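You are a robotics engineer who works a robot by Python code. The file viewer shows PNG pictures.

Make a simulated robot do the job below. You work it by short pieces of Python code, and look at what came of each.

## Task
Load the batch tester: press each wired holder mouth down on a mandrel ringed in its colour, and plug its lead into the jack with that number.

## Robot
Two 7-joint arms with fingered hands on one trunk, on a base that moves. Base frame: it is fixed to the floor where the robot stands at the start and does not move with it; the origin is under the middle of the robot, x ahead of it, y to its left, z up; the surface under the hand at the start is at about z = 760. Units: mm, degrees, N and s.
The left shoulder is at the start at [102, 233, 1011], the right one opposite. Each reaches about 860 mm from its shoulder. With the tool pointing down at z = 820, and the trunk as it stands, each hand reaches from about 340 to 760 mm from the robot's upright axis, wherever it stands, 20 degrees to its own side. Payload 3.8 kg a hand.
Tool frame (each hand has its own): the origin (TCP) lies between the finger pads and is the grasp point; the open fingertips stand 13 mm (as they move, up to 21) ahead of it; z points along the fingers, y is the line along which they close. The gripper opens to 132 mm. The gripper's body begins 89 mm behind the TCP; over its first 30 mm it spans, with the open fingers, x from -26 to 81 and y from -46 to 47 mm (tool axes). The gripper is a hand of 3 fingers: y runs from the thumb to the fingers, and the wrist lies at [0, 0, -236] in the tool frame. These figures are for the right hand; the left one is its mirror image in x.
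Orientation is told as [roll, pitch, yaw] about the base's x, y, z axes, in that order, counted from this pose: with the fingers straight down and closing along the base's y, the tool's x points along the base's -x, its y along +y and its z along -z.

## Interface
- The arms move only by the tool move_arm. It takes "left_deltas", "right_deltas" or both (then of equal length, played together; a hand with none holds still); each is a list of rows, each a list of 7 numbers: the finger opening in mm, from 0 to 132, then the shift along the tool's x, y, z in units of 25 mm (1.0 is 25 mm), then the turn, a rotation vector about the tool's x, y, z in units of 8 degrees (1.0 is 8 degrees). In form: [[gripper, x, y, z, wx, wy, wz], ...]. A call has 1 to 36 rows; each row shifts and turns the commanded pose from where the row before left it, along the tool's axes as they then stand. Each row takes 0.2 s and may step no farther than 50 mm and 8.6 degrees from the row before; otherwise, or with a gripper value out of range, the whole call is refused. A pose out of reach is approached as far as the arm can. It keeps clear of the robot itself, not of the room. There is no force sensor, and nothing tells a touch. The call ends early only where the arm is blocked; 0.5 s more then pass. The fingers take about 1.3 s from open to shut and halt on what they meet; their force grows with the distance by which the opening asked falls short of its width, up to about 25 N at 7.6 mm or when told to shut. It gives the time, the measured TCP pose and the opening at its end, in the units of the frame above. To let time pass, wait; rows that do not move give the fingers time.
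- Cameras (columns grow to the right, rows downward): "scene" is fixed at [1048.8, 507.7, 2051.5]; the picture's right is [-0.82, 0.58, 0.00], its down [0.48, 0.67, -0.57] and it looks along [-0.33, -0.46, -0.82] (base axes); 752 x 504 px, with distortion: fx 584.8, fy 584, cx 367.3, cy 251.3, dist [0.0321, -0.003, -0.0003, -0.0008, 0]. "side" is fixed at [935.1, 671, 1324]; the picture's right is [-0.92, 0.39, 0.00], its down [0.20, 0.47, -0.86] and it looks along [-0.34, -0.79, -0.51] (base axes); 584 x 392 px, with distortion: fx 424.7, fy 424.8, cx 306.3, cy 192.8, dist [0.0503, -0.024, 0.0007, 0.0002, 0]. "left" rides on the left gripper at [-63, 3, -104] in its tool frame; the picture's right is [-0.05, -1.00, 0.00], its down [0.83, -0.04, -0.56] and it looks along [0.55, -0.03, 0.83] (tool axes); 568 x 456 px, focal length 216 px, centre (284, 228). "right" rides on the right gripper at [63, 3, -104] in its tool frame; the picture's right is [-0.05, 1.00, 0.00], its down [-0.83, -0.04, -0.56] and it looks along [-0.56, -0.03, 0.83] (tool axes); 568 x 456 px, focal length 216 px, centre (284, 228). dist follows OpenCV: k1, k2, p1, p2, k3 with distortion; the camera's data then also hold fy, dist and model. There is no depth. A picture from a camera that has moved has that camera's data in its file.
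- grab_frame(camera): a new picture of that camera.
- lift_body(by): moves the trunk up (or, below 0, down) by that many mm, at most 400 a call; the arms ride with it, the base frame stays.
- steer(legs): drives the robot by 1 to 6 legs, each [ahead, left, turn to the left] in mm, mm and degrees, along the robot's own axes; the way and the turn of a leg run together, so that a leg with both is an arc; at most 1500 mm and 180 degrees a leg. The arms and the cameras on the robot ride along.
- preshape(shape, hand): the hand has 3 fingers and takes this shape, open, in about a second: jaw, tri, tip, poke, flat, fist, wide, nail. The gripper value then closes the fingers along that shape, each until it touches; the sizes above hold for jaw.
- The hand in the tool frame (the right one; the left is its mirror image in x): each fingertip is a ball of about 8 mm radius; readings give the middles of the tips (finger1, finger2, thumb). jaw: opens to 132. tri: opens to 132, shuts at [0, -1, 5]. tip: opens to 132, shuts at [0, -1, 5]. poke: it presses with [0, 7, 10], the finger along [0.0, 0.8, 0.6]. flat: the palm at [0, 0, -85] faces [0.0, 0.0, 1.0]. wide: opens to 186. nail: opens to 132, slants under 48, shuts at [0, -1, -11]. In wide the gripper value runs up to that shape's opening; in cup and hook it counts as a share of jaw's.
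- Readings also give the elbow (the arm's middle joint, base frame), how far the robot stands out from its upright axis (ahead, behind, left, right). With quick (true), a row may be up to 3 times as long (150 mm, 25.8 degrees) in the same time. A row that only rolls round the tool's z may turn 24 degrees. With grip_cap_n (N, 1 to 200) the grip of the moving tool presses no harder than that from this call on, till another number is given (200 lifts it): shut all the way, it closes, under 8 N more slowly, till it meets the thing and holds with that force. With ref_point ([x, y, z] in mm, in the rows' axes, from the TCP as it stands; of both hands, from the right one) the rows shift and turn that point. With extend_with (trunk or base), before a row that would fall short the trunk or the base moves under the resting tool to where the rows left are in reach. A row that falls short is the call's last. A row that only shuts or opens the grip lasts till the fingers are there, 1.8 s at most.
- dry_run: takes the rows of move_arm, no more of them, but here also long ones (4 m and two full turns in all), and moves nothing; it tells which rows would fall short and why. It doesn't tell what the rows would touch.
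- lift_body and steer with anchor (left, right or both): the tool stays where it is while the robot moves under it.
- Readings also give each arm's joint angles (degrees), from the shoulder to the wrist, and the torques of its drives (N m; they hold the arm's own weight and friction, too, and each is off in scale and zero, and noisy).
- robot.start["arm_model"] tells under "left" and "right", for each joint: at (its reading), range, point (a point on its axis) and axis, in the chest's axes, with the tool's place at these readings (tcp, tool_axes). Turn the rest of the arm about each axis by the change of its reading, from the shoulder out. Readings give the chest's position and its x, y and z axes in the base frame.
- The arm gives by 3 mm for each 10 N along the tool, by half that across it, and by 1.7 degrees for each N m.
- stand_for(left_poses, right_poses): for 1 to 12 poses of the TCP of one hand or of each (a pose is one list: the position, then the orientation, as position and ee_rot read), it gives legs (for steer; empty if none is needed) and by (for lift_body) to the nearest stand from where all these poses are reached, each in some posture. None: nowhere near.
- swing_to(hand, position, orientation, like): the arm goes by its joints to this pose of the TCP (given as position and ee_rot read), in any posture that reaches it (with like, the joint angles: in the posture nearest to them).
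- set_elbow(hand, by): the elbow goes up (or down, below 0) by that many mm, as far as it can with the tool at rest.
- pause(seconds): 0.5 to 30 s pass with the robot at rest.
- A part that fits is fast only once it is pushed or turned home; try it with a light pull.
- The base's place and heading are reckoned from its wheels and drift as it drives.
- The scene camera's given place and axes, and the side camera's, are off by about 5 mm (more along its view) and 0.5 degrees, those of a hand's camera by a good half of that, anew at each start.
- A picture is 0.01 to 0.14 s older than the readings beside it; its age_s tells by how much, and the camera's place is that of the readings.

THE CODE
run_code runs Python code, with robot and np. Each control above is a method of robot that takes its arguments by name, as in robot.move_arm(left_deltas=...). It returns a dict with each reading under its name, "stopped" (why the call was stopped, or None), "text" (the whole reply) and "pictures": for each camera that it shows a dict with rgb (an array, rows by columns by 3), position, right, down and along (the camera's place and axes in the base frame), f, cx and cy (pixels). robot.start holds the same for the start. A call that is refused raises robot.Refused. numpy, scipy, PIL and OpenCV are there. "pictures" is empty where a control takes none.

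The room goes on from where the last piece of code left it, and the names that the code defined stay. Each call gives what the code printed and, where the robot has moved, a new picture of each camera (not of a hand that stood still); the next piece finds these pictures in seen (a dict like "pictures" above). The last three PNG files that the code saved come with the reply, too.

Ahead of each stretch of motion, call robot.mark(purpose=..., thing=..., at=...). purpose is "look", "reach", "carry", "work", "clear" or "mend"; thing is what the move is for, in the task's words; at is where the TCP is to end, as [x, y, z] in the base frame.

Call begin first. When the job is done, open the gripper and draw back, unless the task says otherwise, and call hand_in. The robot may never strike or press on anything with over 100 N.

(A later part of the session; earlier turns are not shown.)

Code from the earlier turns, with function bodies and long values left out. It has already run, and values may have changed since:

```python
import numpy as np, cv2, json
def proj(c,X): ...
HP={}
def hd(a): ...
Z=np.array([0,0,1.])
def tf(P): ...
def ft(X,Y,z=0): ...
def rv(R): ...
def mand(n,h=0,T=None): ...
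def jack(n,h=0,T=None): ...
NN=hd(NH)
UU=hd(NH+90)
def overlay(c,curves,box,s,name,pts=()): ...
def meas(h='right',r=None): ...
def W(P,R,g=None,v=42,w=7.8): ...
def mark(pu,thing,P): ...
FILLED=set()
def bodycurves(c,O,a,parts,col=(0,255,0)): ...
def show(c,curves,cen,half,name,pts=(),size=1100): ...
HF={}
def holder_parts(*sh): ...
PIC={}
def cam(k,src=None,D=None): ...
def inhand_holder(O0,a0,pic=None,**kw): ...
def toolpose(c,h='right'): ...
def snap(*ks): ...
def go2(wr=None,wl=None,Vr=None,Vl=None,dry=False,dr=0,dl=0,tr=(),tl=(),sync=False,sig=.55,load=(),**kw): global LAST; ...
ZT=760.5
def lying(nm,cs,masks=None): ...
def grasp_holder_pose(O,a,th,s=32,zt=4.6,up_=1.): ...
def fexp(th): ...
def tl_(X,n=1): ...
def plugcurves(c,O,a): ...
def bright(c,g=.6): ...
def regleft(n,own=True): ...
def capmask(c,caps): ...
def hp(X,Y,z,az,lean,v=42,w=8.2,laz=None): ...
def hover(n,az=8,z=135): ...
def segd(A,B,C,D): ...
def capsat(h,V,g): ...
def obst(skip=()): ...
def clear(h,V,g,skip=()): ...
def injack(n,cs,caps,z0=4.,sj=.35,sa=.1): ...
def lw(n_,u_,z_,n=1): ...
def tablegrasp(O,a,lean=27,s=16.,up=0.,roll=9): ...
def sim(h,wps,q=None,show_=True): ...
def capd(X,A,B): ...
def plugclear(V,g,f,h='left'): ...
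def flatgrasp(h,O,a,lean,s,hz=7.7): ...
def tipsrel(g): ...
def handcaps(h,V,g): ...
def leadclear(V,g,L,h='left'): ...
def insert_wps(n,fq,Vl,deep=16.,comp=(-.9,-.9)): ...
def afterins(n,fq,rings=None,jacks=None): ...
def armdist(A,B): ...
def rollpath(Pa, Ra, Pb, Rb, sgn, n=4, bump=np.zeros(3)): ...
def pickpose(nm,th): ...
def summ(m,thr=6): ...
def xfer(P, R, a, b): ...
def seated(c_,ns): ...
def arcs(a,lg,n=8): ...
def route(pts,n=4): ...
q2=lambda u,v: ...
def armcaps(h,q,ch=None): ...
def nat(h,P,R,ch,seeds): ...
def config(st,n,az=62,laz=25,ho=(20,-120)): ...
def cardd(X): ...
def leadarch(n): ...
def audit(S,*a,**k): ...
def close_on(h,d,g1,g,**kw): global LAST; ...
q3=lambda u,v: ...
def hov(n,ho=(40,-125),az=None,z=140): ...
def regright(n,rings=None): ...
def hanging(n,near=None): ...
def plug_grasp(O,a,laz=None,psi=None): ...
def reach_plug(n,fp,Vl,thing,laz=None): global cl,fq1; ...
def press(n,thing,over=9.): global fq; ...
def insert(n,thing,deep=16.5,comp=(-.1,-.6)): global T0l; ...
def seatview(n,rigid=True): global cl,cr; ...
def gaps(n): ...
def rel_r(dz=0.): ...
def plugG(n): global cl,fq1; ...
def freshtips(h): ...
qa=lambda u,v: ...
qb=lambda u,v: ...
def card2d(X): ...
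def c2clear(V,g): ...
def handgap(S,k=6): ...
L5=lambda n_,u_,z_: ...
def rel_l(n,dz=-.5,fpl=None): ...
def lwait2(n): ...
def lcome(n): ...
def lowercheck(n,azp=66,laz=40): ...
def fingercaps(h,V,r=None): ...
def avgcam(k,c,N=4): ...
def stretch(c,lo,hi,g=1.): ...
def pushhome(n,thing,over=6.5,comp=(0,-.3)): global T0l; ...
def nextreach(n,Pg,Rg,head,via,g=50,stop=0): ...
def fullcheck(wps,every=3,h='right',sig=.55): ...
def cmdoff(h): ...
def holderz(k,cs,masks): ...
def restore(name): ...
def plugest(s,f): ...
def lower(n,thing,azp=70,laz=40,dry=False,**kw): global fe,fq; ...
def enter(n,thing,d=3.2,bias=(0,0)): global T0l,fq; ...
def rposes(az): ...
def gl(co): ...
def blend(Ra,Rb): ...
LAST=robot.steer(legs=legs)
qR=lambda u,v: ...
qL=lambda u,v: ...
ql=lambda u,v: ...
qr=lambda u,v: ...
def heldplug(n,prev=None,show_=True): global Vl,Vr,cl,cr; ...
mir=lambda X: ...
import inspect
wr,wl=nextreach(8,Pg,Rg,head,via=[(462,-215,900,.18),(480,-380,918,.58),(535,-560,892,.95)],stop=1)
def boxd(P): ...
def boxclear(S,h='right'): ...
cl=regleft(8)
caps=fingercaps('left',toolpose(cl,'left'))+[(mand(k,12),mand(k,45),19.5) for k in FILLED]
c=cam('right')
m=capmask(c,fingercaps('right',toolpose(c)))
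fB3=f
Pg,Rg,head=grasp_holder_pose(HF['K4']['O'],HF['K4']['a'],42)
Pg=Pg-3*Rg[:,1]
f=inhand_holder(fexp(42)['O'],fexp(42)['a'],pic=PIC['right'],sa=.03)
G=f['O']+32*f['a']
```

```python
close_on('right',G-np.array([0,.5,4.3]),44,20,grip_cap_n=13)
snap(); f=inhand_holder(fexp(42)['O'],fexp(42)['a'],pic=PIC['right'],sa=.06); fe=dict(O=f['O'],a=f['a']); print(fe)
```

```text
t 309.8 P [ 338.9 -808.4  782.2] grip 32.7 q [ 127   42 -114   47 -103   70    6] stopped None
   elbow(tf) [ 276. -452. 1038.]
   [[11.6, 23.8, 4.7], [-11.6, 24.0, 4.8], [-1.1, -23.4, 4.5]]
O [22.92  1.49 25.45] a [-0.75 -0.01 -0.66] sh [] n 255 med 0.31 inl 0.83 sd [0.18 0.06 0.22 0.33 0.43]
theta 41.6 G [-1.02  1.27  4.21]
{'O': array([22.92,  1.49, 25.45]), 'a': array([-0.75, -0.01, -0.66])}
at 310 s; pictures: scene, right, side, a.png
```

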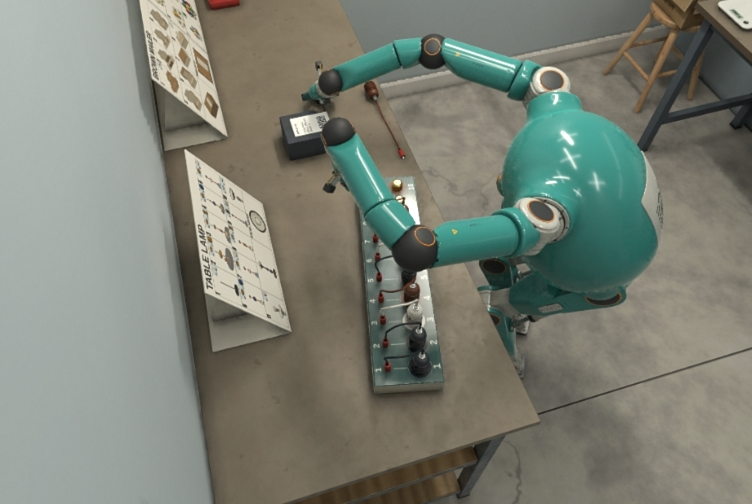

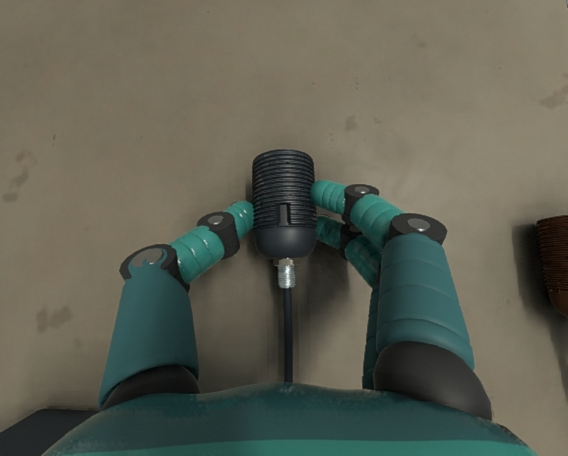

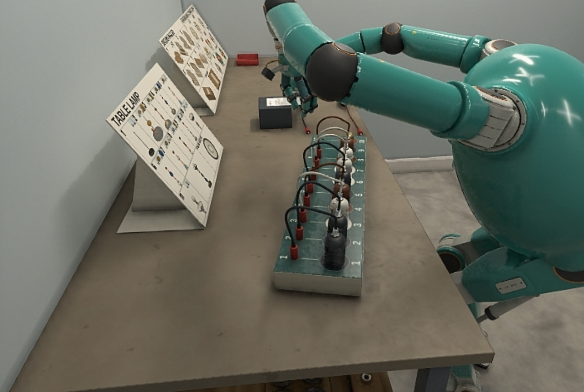

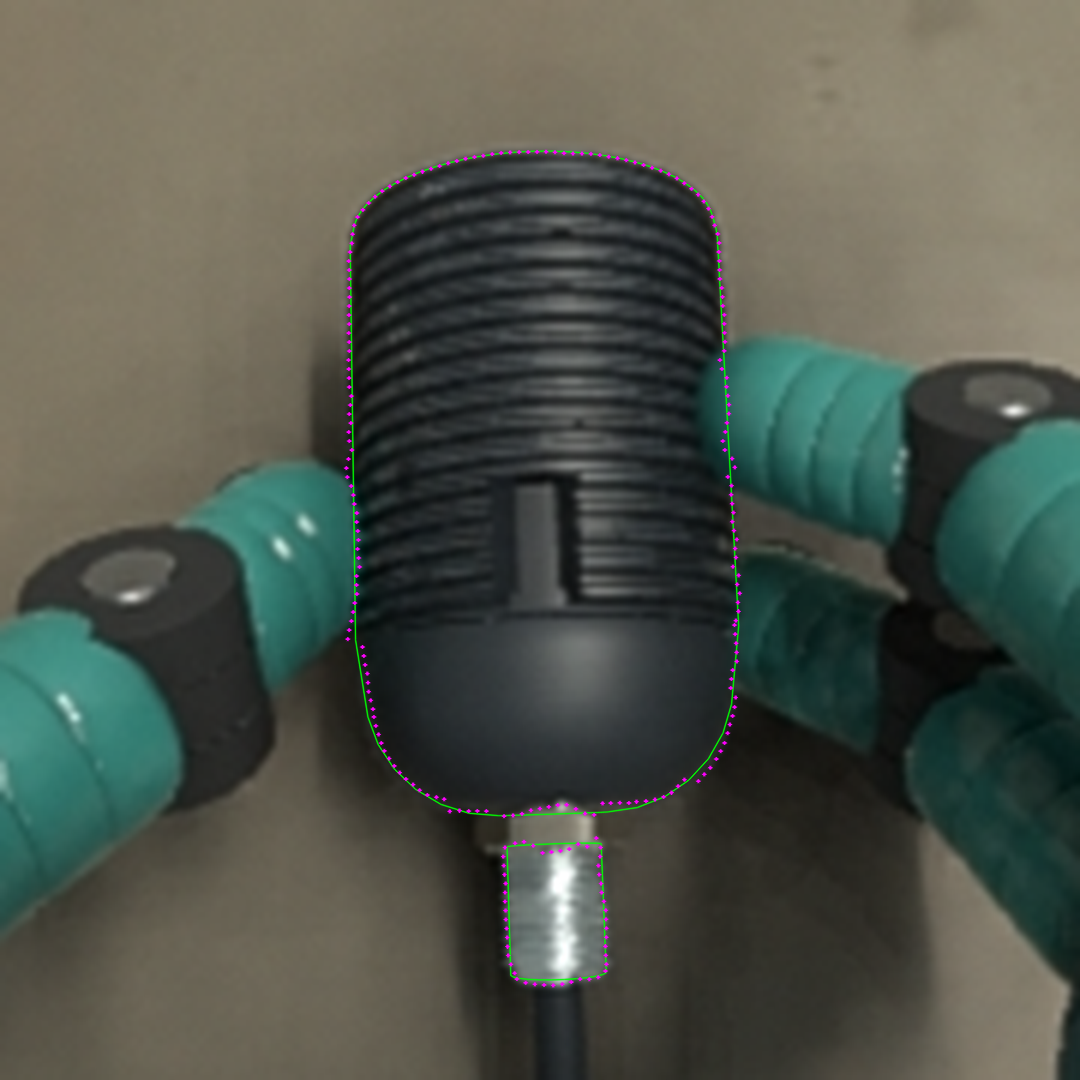

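```python
cs=cam('scene'); cl=cam('left'); cd=cam('side')
def poly(c,pts): return (proj(c,np.array(pts)),(0,255,0))
grid=lambda c,z:[(proj(c,np.array([ft(X,Y,z) for Y in np.linspace(-560,-380,10)])),(0,255,0) if X!=550 else (255,0,0)) for X in (500,550,600)]+[(proj(c,np.array([ft(X,Y,z) for X in np.linspace(500,600,10)])),(0,255,255)) for Y in (-550,-500,-450,-400)]
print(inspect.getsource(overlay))
try:
    show(cs,grid(cs,834),ft(580,-480,834),50,'a.png',size=800); show(cl,grid(cl,834),ft(580,-480,834),80,'b.png',size=800)
except Exception as e: print(e)
```

```text
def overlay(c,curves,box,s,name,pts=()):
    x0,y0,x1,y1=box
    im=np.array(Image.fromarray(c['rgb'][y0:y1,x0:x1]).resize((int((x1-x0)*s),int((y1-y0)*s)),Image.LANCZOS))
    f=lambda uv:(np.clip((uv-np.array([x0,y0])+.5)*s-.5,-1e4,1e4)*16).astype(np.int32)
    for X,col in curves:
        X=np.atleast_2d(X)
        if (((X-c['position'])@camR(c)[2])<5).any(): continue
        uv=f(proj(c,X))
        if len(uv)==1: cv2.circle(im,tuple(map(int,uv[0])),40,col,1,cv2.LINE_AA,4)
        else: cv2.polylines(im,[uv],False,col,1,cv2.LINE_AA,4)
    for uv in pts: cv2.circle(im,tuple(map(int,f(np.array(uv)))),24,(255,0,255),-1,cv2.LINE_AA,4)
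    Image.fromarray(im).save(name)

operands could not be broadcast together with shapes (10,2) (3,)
at 310 s; pictures: none, as the robot has not moved
```

```python
grid=lambda z:[(np.array([ft(X,Y,z) for Y in np.linspace(-560,-380,10)]),(0,255,0) if X!=550 else (255,0,0)) for X in (500,550,600)]+[(np.array([ft(X,Y,z) for X in np.linspace(500,600,10)]),(0,255,255)) for Y in (-550,-500,-450,-400)]
show(cs,grid(834),ft(580,-480,834),50,'a.png',size=800); show(cl,grid(834),ft(580,-480,834),80,'b.png',size=800); show(cd,grid(834),ft(580,-480,834),40,'c.png',size=800)
```

```text
at 310 s; pictures: a.png, b.png, c.png
```

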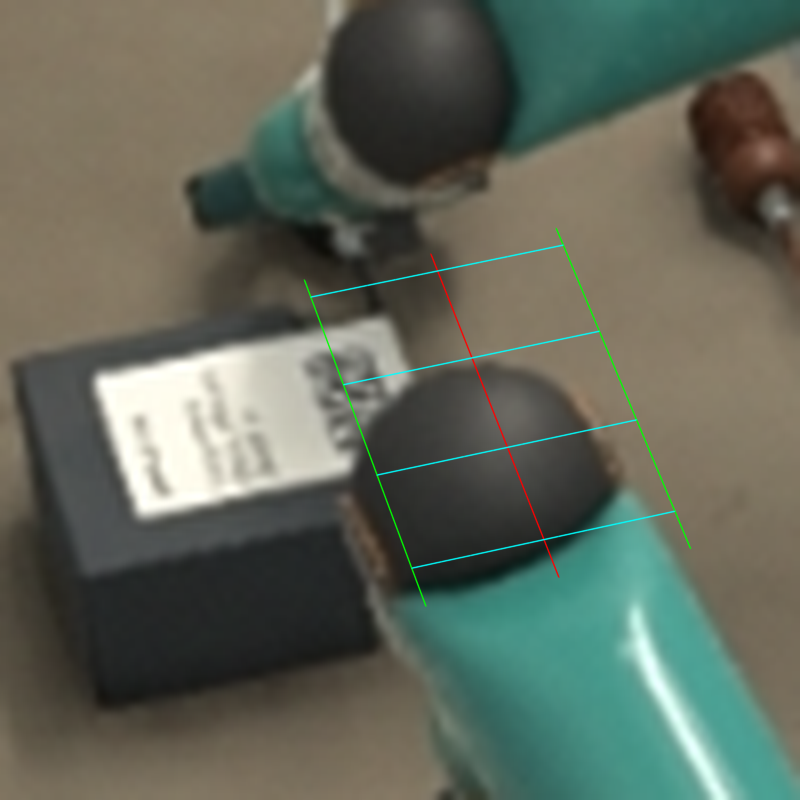

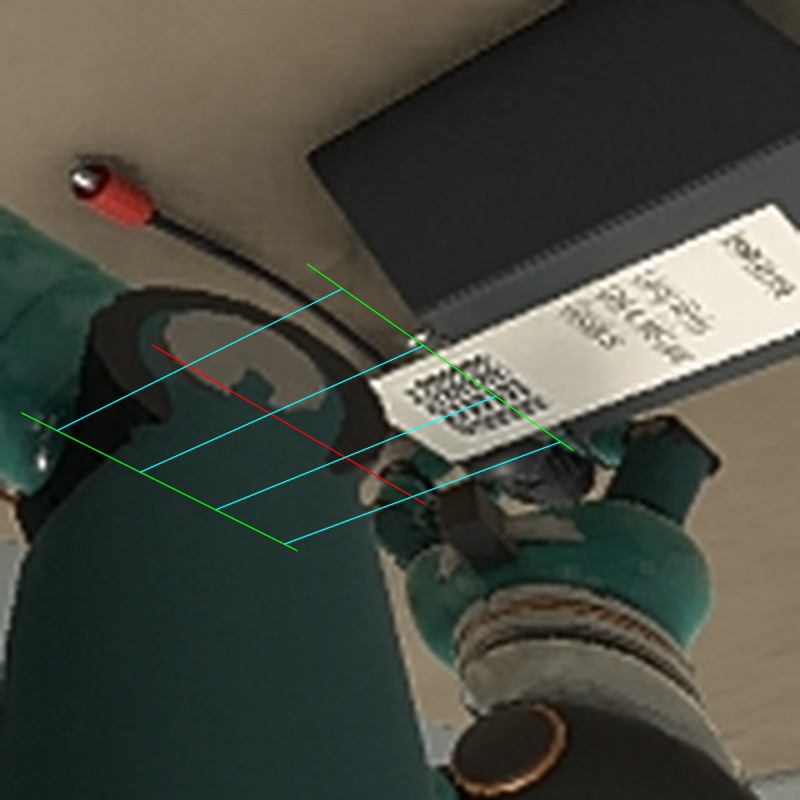

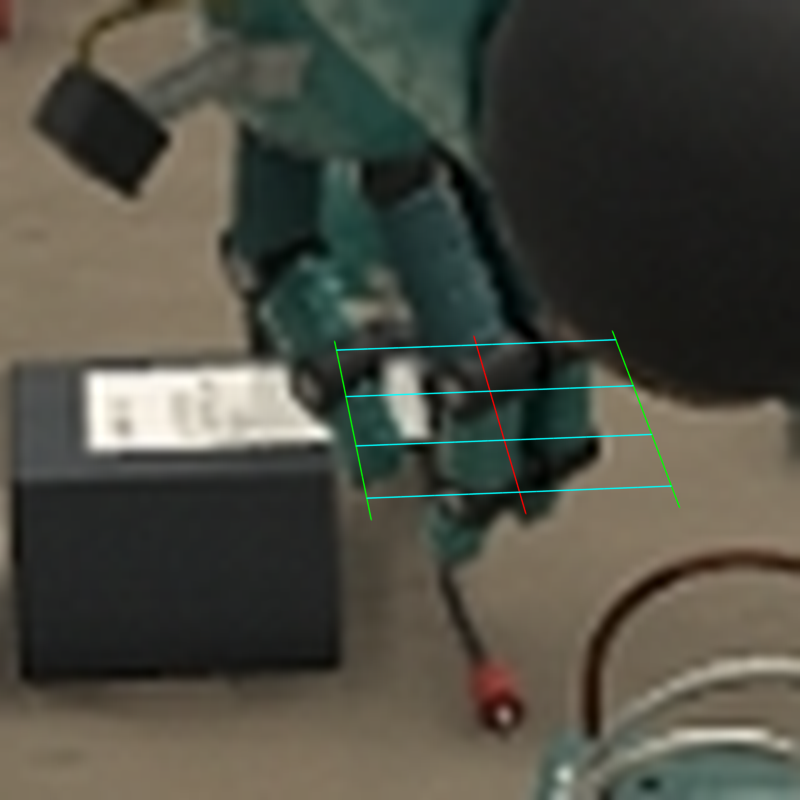

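```python
n=9
P,R=meas(); 
wr=[W(P+Z*28+(ft(-12,0,0)-ft(0,0,0)),R,20,v=22),hp(520,-690,890,92,74),hp(485,-585,995,86,40),hp(480,-420,1005,68,8),hov(n,ho=(42,-122))]
wl=lcome(n)
S=go2(wr,wl,dry=True,sig=1.7,dl=4); audit(S,every=2,f=fe); print(boxclear(S))
print(np.round([np.r_[tf(s[0]+s[1]@fe['O']),np.degrees(np.arccos((s[1]@fe['a'])[2]))] for s in S['right']]).astype(int).tolist())
print(np.round([tl_(s[0],9) for s in S['left']]).astype(int).tolist())
```

```text
23 rows ['every row is in reach']
0 arms 324  | r [ 567 -702  782] q[ 127   43 -113   49 -104   70    6] card 360 lead 353 e 0 | l [ 605 -101  954] q[138  75 -83  93 -58  95  24] card 263 lead 20 e 0
2 arms 328  | r [ 559 -701  799] q[ 129   46 -111   52 -103   72    5] card 377 lead 363 e 0 | l [ 605 -101  954] q[138  75 -83  93 -58  95  24] card 263 lead 20 e 0
4 arms 347  | r [ 541 -693  842] q[ 133   51 -107   54  -97   78   -1] card 418 lead 391 e 0 | l [ 606 -103  954] q[138  74 -83  92 -58  95  24] card 262 lead 19 e 0
6 arms 352  | r [ 518 -669  898] q[ 138   54 -101   49  -86   88  -11] card 451 lead 415 e 0 | l [ 611 -115  952] q[138  72 -83  89 -58  95  24] card 258 lead 19 e 0
8 arms 352  | r [ 500 -625  948] q[141  52 -95  36 -76 101 -17] card 469 lead 413 e 0 | l [ 616 -138  945] q[137  68 -84  85 -59  94  23] card 249 lead 26 e 0
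10 arms 336  | r [ 488 -568  982] q[143  52 -90  30 -65 110 -12] card 474 lead 414 e 0 | l [ 610 -160  927] q[136  65 -84  84 -59  91  24] card 244 lead 25 e 0
12 arms 285  | r [ 482 -499  996] q[141  61 -84  47 -52 106   8] card 458 lead 379 e 0 | l [ 598 -171  907] q[134  64 -84  87 -60  88  26] card 243 lead 23 e 0
14 arms 233  | r [ 481 -430  996] q[137  70 -80  67 -42  93  25] card 438 lead 319 e 0 | l [ 591 -175  897] q[133  64 -84  88 -60  86  27] card 243 lead 19 e 0
16 arms 183  | r [ 482 -367  983] q[134  75 -78  85 -39  77  37] card 419 lead 260 e 0 | l [ 589 -176  895] q[133  64 -84  89 -60  86  27] card 244 lead 18 e 0
18 arms 139  | r [ 484 -315  966] q[133  77 -78  98 -42  63  46] card 404 lead 207 e 0 | l [ 589 -176  895] q[133  64 -84  89 -60  86  27] card 244 lead 18 e 0
20 arms 113  | r [ 485 -282  954] q[133  77 -79 106 -45  55  54] card 396 lead 174 e 0 | l [ 589 -176  895] q[133  64 -84  89 -60  86  27] card 244 lead 18 e 0
22 arms 105  | r [ 485 -271  950] q[133  77 -79 108 -46  52  56] card 394 lead 163 e 0 | l [ 589 -176  895] q[133  64 -84  89 -60  86  27] card 244 lead 18 e 0
{'right card': 361, 'right leads': 163, 'right -err': 0, 'left card': 243, 'left leads': 18, 'left -err': 0, 'arms': 106}
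[43, 46, 53, 70, 90, 102, 109, 122, 137, 152, 167, 179, 186, 188, 187, 186, 185, 187, 190, 193, 196, 198, 199]
[[567, -702, 782, 91], [564, -702, 788, 90], [559, -701, 799, 89], [551, -698, 818, 86], [541, -693, 842, 82], [529, -684, 870, 76], [518, -669, 898, 69], [508, -649, 925, 61], [500, -625, 948, 54], [493, -598, 968, 46], [488, -568, 982, 38], [484, -534, 991, 31], [482, -499, 996, 24], [481, -464, 998, 18], [481, -430, 996, 12], [481, -398, 991, 9], [482, -367, 983, 6], [483, -339, 974, 4], [484, -315, 966, 2], [484, -295, 959, 1], [485, -282, 954, 1], [485, -275, 951, 0], [485, -271, 950, 0]]
[[121, 71, 144], [121, 71, 144], [121, 71, 144], [121, 71, 144], [122, 69, 144], [125, 65, 143], [129, 58, 142], [135, 48, 140], [139, 37, 135], [141, 25, 128], [139, 15, 118], [134, 7, 107], [129, 1, 97], [126, -3, 91], [123, -5, 87], [122, -6, 85], [122, -6, 85], [122, -6, 85], [122, -6, 85], [122, -6, 85], [122, -6, 85], [122, -6, 85], [122, -6, 85]]
at 310 s; pictures: scene, side
```

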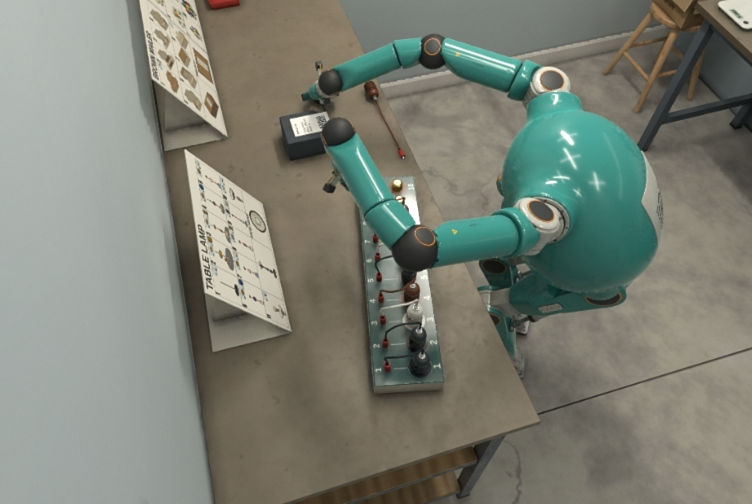

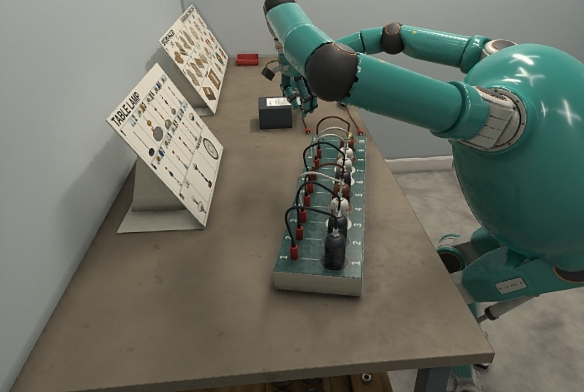

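```python
print([j['range'] for j in robot.start['arm_model']['right']['joints']] if 'joints' in robot.start['arm_model']['right'] else robot.start['arm_model']['right'].keys())
wr=[W(P+Z*28+(ft(-12,0,0)-ft(0,0,0)),R,20,v=22),hp(512,-672,888,90,74),hp(475,-555,990,84,40),hp(478,-405,1003,68,8),hov(n,ho=(42,-122))]
S=go2(wr,wl,dry=True,sig=1.7,dl=4); audit(S,every=3,f=fe); print(boxclear(S))
if S['ok']:
    mark('carry','black holder',wr[-1]['P']); S=go2(wr,wl,sig=1.7,dl=4)
    print(LAST['right_fingertips'])
    fp,Vl,Vr=hanging(n,near=mand(n,42)+NN*88-UU*50)
```

```text
dict_keys(['at', 'range', 'point', 'axis', 'slides', 'tcp', 'tool_axes'])
23 rows ['every row is in reach']
0 arms 324  | r [ 567 -702  782] q[ 127   43 -113   49 -104   70    6] card 360 lead 353 e 0 | l [ 605 -101  954] q[138  75 -83  93 -58  95  24] card 263 lead 20 e 0
3 arms 330  | r [ 550 -695  815] q[ 131   48 -110   55 -102   75    5] card 392 lead 369 e 0 | l [ 605 -101  954] q[138  75 -83  93 -58  95  24] card 263 lead 20 e 0
6 arms 352  | r [ 514 -656  890] q[ 138   56 -102   56  -88   87   -4] card 440 lead 419 e 0 | l [ 611 -115  952] q[138  72 -83  89 -58  95  24] card 258 lead 19 e 0
9 arms 342  | r [ 486 -582  958] q[143  57 -93  47 -70 103  -5] card 463 lead 420 e 0 | l [ 615 -150  937] q[137  66 -84  84 -59  93  23] card 246 lead 26 e 0
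12 arms 273  | r [ 477 -488  991] q[142  63 -86  55 -52 104  12] card 454 lead 367 e 0 | l [ 598 -171  907] q[134  64 -84  87 -60  88  26] card 243 lead 23 e 0
15 arms 203  | r [ 479 -392  990] q[137  73 -81  78 -40  84  31] card 428 lead 284 e 0 | l [ 589 -176  895] q[133  64 -84  89 -60  86  27] card 244 lead 18 e 0
18 arms 138  | r [ 483 -312  966] q[134  77 -80  99 -41  63  46] card 404 lead 205 e 0 | l [ 589 -176  895] q[133  64 -84  89 -60  86  27] card 244 lead 18 e 0
21 arms 108  | r [ 485 -275  951] q[134  78 -81 107 -45  52  55] card 395 lead 167 e 0 | l [ 589 -176  895] q[133  64 -84  89 -60  86  27] card 244 lead 18 e 0
22 arms 105  | r [ 485 -271  950] q[134  77 -81 108 -46  51  56] card 394 lead 163 e 0 | l [ 589 -176  895] q[133  64 -84  89 -60  86  27] card 244 lead 18 e 0
{'right card': 360, 'right leads': 163, 'right -err': 0, 'left card': 243, 'left leads': 18, 'left -err': 0, 'arms': 106}
[43, 45, 51, 64, 82, 90, 96, 106, 122, 141, 159, 173, 181, 185, 186, 186, 187, 189, 192, 194, 197, 199, 199]
t 314.7 P [ 381.1 -410.4  985.8] grip 30.8 q [138  77 -87 107 -42  50  53] stopped None
   elbow(tf) [ 109. -535. 1123.]
   right rows 23 off [ 2.8 -1.9  1.9] [ 0.12  0.38 -0.15]
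t 314.7 P [ 508.9 -347.   895.8] grip 34.1 q [133  64 -85  89 -60  86  27] stopped None
   elbow(tf) [ 586.  152. 1103.]
   left rows 23 off [ 0.4 -1.   1. ] [-0.04 -0.22  0.25]
[[12.2, 23.5, 5.4], [-11.6, 24.0, 4.8], [-1.1, -23.4, 4.5]]
reg: shift [ 0.77  0.16 -1.25] rot [-0.14 -0.21  0.23] n 46 [9, 10, 9, 9, 9] med 0.075 jack res [ 0.01 -0.05 -0.07 -0.09  0.01 -0.05  0.01 -0.05  0.01 -0.05]
reg: shift [-0.24  0.49  0.4 ] rot [ 0.01 -0.27  0.01] n 72 [9, 10] med 0.12 jack res [ 0.01 -0.11  0.1  -0.1 ]
blob [ 97.25 -73.61  38.2 ] [4.2 0.8 0.7 9. ]
O [ 454.57 -392.    837.02] a [-0.08  0.03  1.  ] sh [7.1 4. ] n 106 med 0.18 inl 0.73 sd [0.39 0.22 0.3  1.43 0.67]
front [ 99.01 -73.    27.2 ] radial 73.0 az 42.0 drop -114.0 axis [-4.7  -0.98]
at 316 s; pictures: scene, right, left, side, a.png, b.png, c.png
```

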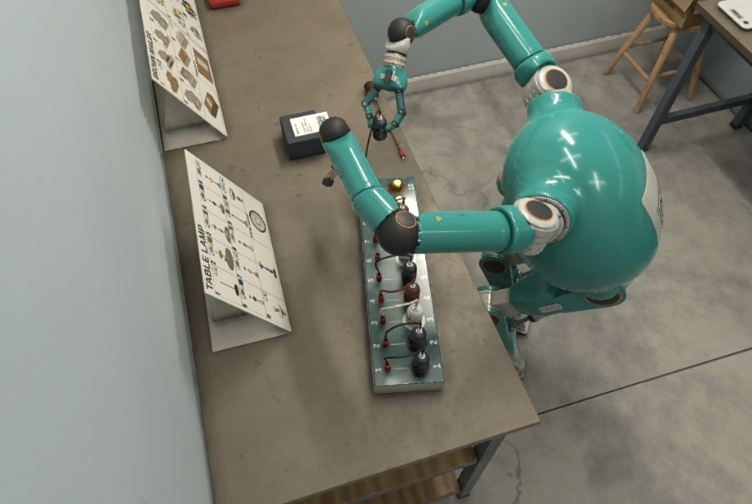

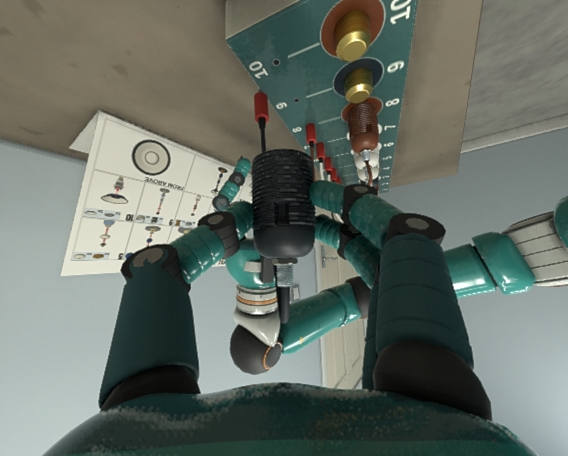

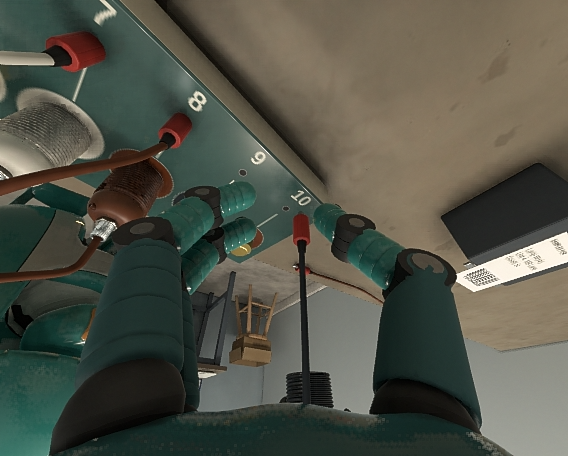

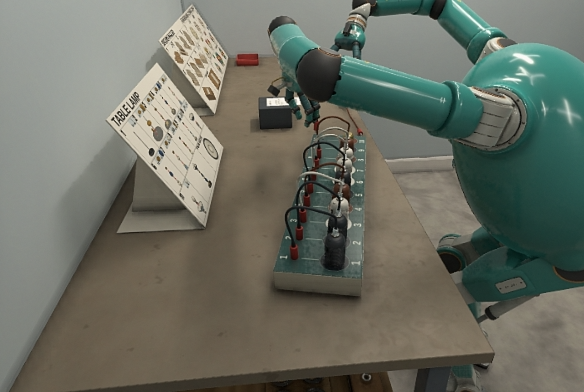

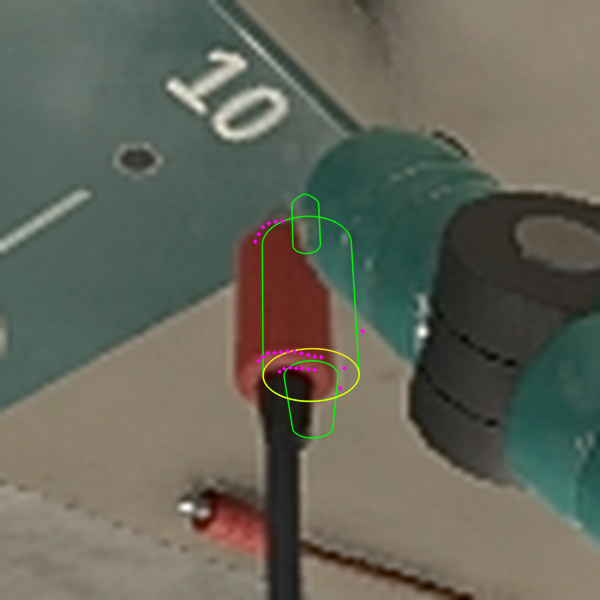

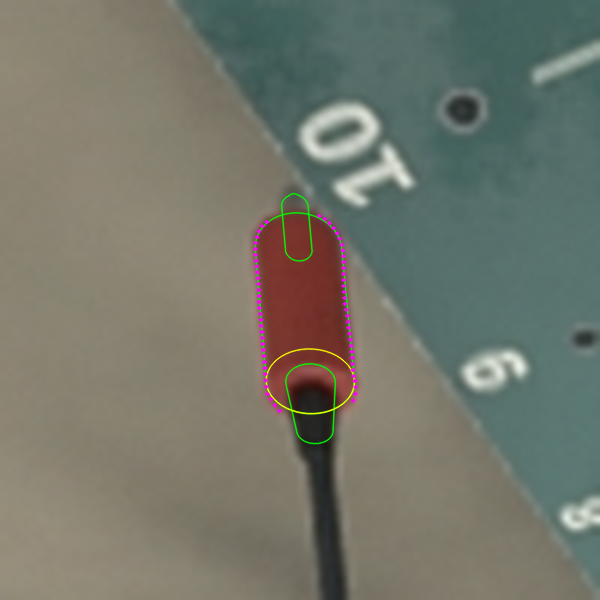

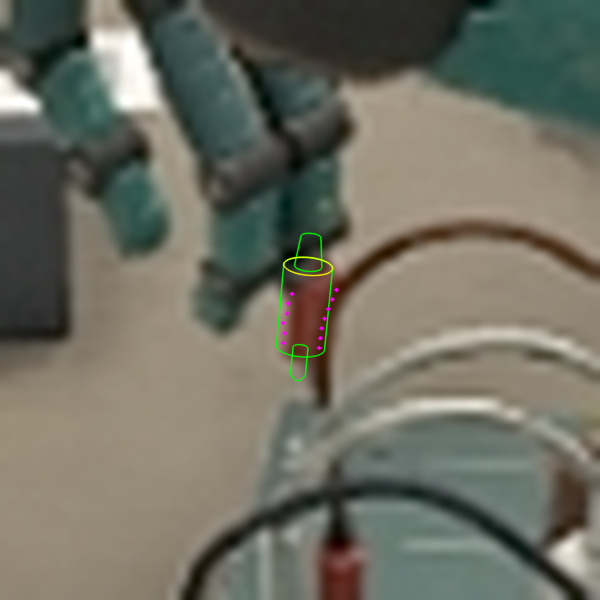

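```python
fp,Vl,Vr=hanging(n,near=mand(n,38)+NN*97-UU*73)
```

```text
reg: shift [ 0.75  0.15 -1.27] rot [-0.14 -0.21  0.23] n 46 [9, 10, 9, 9, 9] med 0.075 jack res [ 0.01 -0.04 -0.06 -0.13  0.01 -0.04  0.01 -0.04  0.01 -0.04]
reg: shift [-0.32  0.52  0.41] rot [ 0.02 -0.27  0.02] n 72 [9, 10] med 0.11 jack res [ 0.02 -0.08  0.12 -0.06]
blob [ 92.55 -55.51  41.45] [0.1 0.1 6.1 9. ]
O [ 458.85 -373.32  840.89] a [-0.06 -0.02  1.  ] sh [7.1 4. ] n 171 med 0.18 inl 0.98 sd [0.21 0.12 0.14 0.62 0.46]
front [ 93.21 -54.74  31.06] radial 83.0 az 54.0 drop -110.0 axis [-2.4  -2.85]
at 317 s; pictures: a.png, b.png, c.png
```

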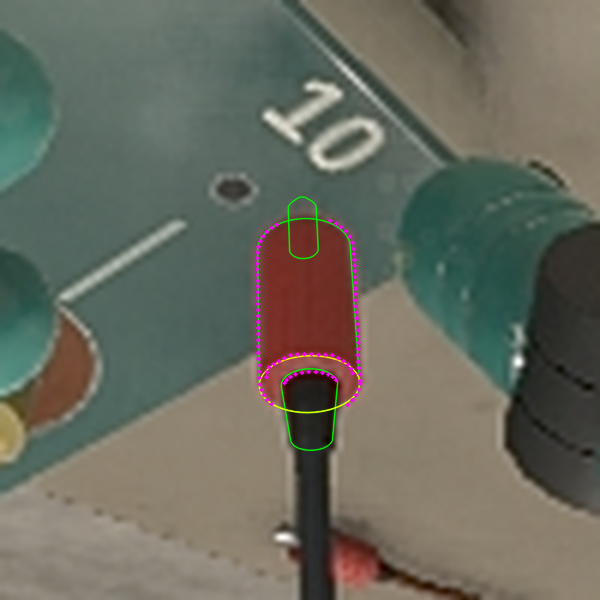

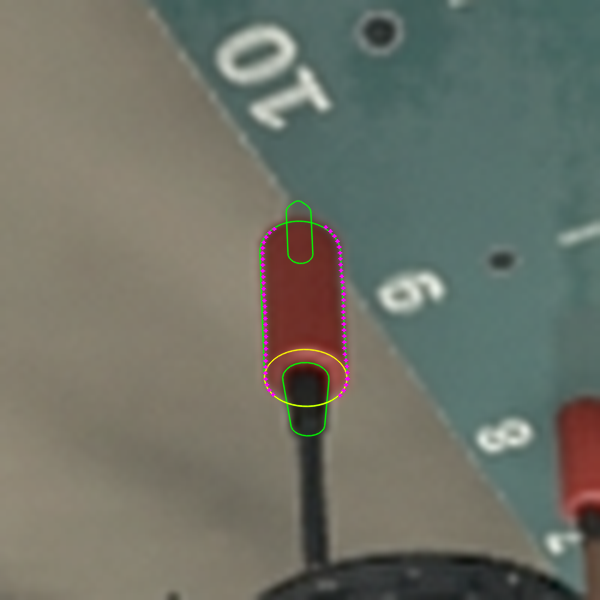

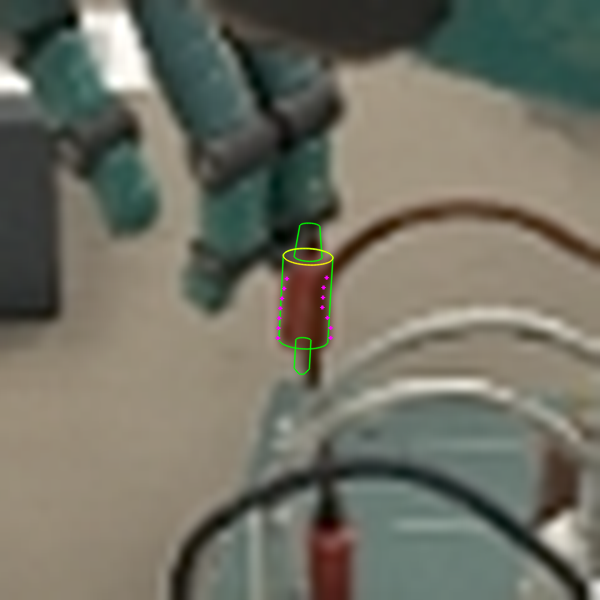

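```python
fp0=fp; fp,Vl,Vr=hanging(n,near=fp['O']+Z*12); print(fp['O']-fp0['O'])
```

```text
reg: shift [ 0.76  0.16 -1.28] rot [-0.14 -0.21  0.23] n 46 [9, 10, 9, 9, 9] med 0.08 jack res [ 0.01 -0.04 -0.06 -0.13  0.01 -0.04  0.01 -0.04  0.01 -0.04]
reg: shift [-0.31  0.52  0.42] rot [ 0.01 -0.27  0.02] n 72 [9, 10] med 0.11 jack res [ 0.01 -0.08  0.11 -0.06]
blob [ 92.62 -55.57  41.47] [0.2 0.2 6.7 9. ]
O [ 458.86 -373.34  840.86] a [-0.06 -0.02  1.  ] sh [7.1 4. ] n 171 med 0.19 inl 0.97 sd [0.21 0.12 0.14 0.63 0.45]
front [ 93.22 -54.75  31.03] radial 83.0 az 54.0 drop -110.0 axis [-2.51 -2.89]
[ 0.01 -0.02 -0.03]
at 317 s; pictures: a.png, b.png, c.png
```

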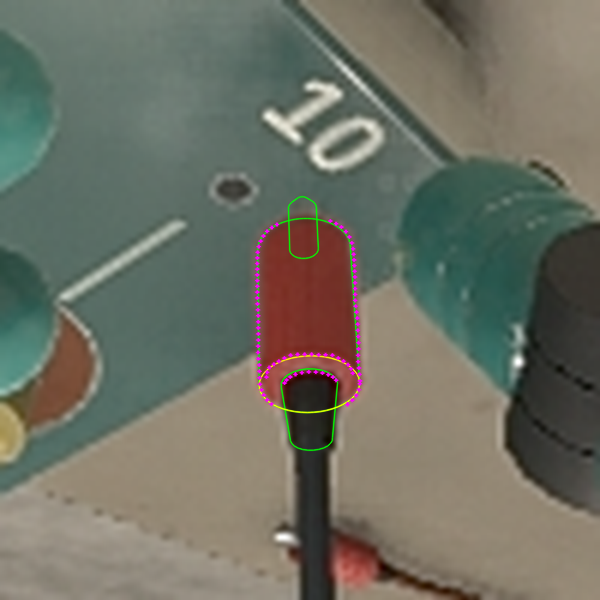

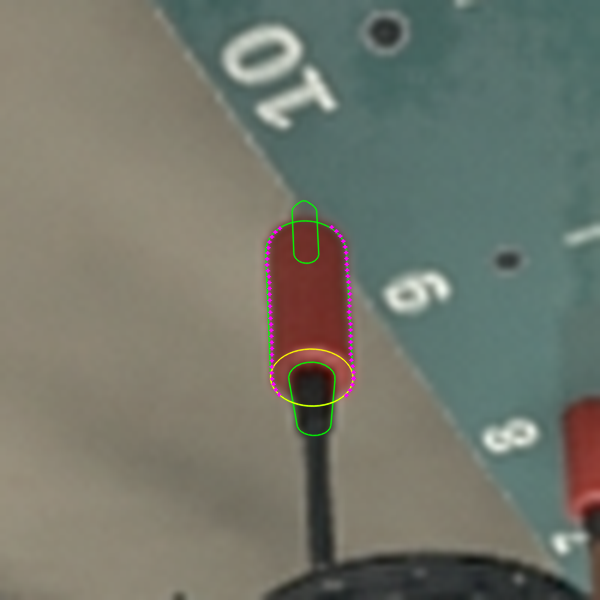

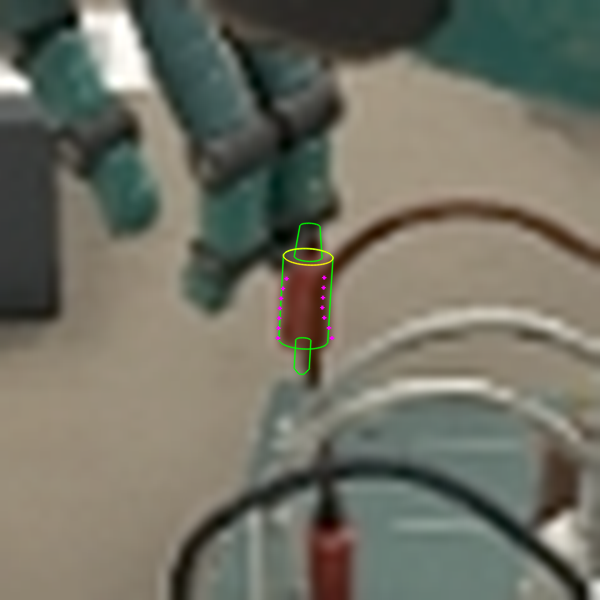

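```python
reach_plug(n,fp,Vl,"plug of the black holder's lead")
```

```text
6 rows ['every row is in reach']
0 arms 101  | l [ 587 -181  893] q[132  64 -84  88 -60  85  27] card 242 lead 20 e 0
4 arms 77  | l [ 554 -218  863] q[127  60 -82  87 -55  78  26] card 239 lead 47 e 0
5 arms 76  | l [ 552 -220  862] q[127  60 -82  87 -56  78  26] card 240 lead 48 e 0
{'left card': 233, 'left leads': 20, 'left -err': 0, 'arms': 76}
([(np.float64(58.7), 'M10', 0), (np.float64(66.3), 'S8', 5)], 'panel', np.float64(34.9))
t 318.3 P [ 461.2 -374.2  862. ] grip 29.9 q [126  60 -82  87 -56  78  26] stopped None
   elbow(tf) [ 593.  129. 1073.]
   left rows 6 off [ 1.3  2.1 -0.1] [-0.1   0.1   0.16]
reg: shift [ 1.1   1.23 -1.46] rot [ 0.05 -0.28  0.27] n 56 [9, 10, 9, 9, 9] med 0.08 jack res [-0.02 -0.08  0.06 -0.03 -0.02 -0.08 -0.02 -0.08 -0.02 -0.08]
reg: shift [-0.26  0.5   0.34] rot [ 0.02 -0.27  0.01] n 72 [9, 10] med 0.12 jack res [ 0.04 -0.09  0.11 -0.12]
O [ 458.93 -371.44  840.42] a [-0.07 -0.03  1.  ] sh [7.1 4. ] n 211 med 0.24 inl 0.92 sd [0.14 0.06 0.12 0.34 0.31]
G [-0.81  2.76  4.09] [ 0.5   0.   -0.87]
   tip s 11.6 out -8.9 lat 20.3 dist 22.2
   tip s 23.2 out 11.5 lat 20.6 dist 23.6
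   tip s 18.2 out -0.2 lat -27.6 dist 27.6
at 318 s; pictures: scene, left, side, a.png, b.png
```

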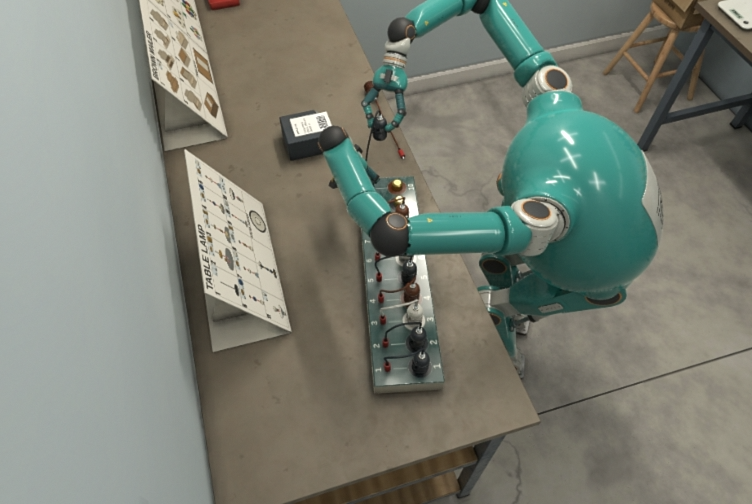

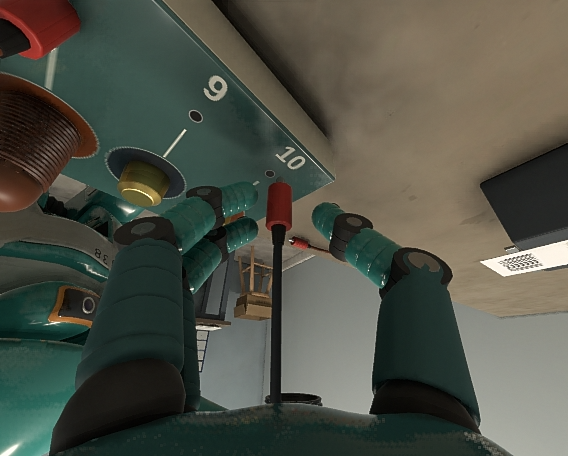

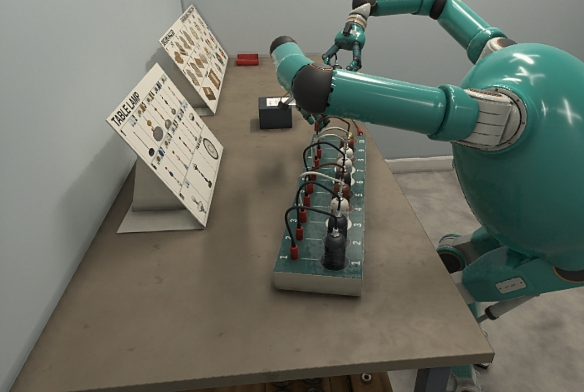

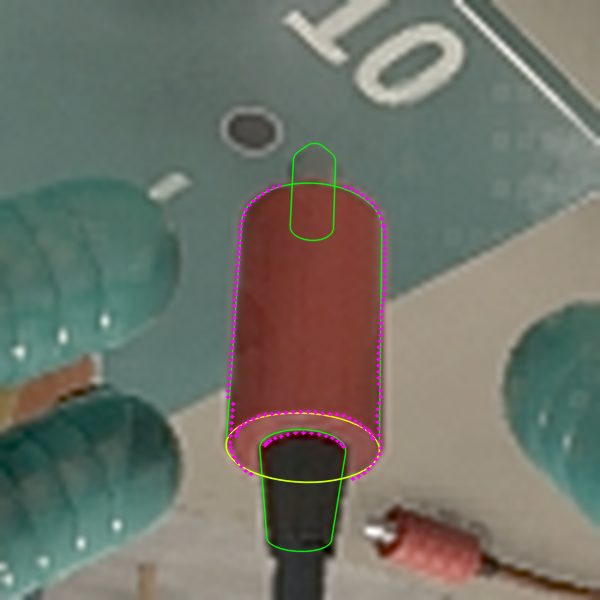

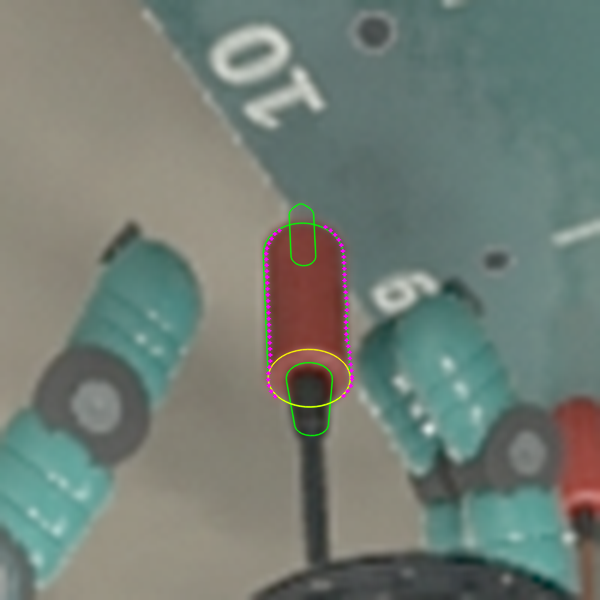

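```python
G=plugG(n)
close_on('left',G-np.array([-0.8,.5,4.7]),22,0,grip_cap_n=200)
snap(); LAST['left_fingertips']=freshtips('left').tolist(); print(LAST['left_fingertips']); fq=heldplug(n)
```

```text
reg: shift [ 1.09  1.22 -1.47] rot [ 0.05 -0.28  0.27] n 56 [9, 10, 9, 9, 9] med 0.08 jack res [-0.02 -0.08  0.07 -0.03 -0.02 -0.08 -0.02 -0.08 -0.02 -0.08]
reg: shift [-0.3   0.48  0.37] rot [ 0.02 -0.27  0.01] n 72 [9, 10] med 0.11 jack res [ 0.01 -0.06  0.13 -0.13]
O [ 458.98 -371.43  840.42] a [-0.07 -0.03  1.  ] sh [7.1 4. ] n 211 med 0.22 inl 0.91 sd [0.14 0.06 0.11 0.33 0.3 ]
G [-0.84  2.76  4.06] [ 0.5   0.   -0.87]
t 320.4 P [ 460.4 -371.8  862.7] grip 4.5 q [126  60 -82  88 -56  78  27] stopped None
   elbow(tf) [ 590.  129. 1073.]
   [[-12.2, 13.4, 5.2], [12.8, 3.9, 2.5], [-0.5, -6.4, 1.7]]
[[-10.6, 12.5, 5.8], [13.3, 1.8, 3.8], [1.3, -6.9, 2.5]]
reg: shift [ 0.64  0.02 -1.86] rot [ 0.04 -0.19  0.19] n 63 [9, 10, 9, 9, 9] med 0.11 jack res [ 0.03 -0.06  0.23 -0.02  0.03 -0.06  0.03 -0.06  0.03 -0.06]
reg: shift [-0.28  0.55  0.4 ] rot [ 0.02 -0.27  0.03] n 73 [9, 10] med 0.105 jack res [ 0.01 -0.04  0.13 -0.04]
O [ 452.84 -371.66  843.63] a [0.28 0.27 0.92] sh [7.1 4. ] n 86 med 0.24 inl 0.93 sd [0.16 0.11 0.14 0.29 0.33]
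   tip s 15.1 out -8.4 lat 8.0 dist 11.6
   tip s 17.2 out 15.2 lat -3.3 dist 15.5
   tip s 15.7 out 3.1 lat -11.9 dist 12.3
tip-jack [ 12.2  -60.08  24.58] axis [ 5.91 21.3 ] tool G [-1.89  5.02  3.22] a [ 0.09  0.2  -0.98] | mouth [  44.64 -122.55  141.37] [0.32 0.01]
at 320 s; pictures: scene, left, side, a.png, b.png
```

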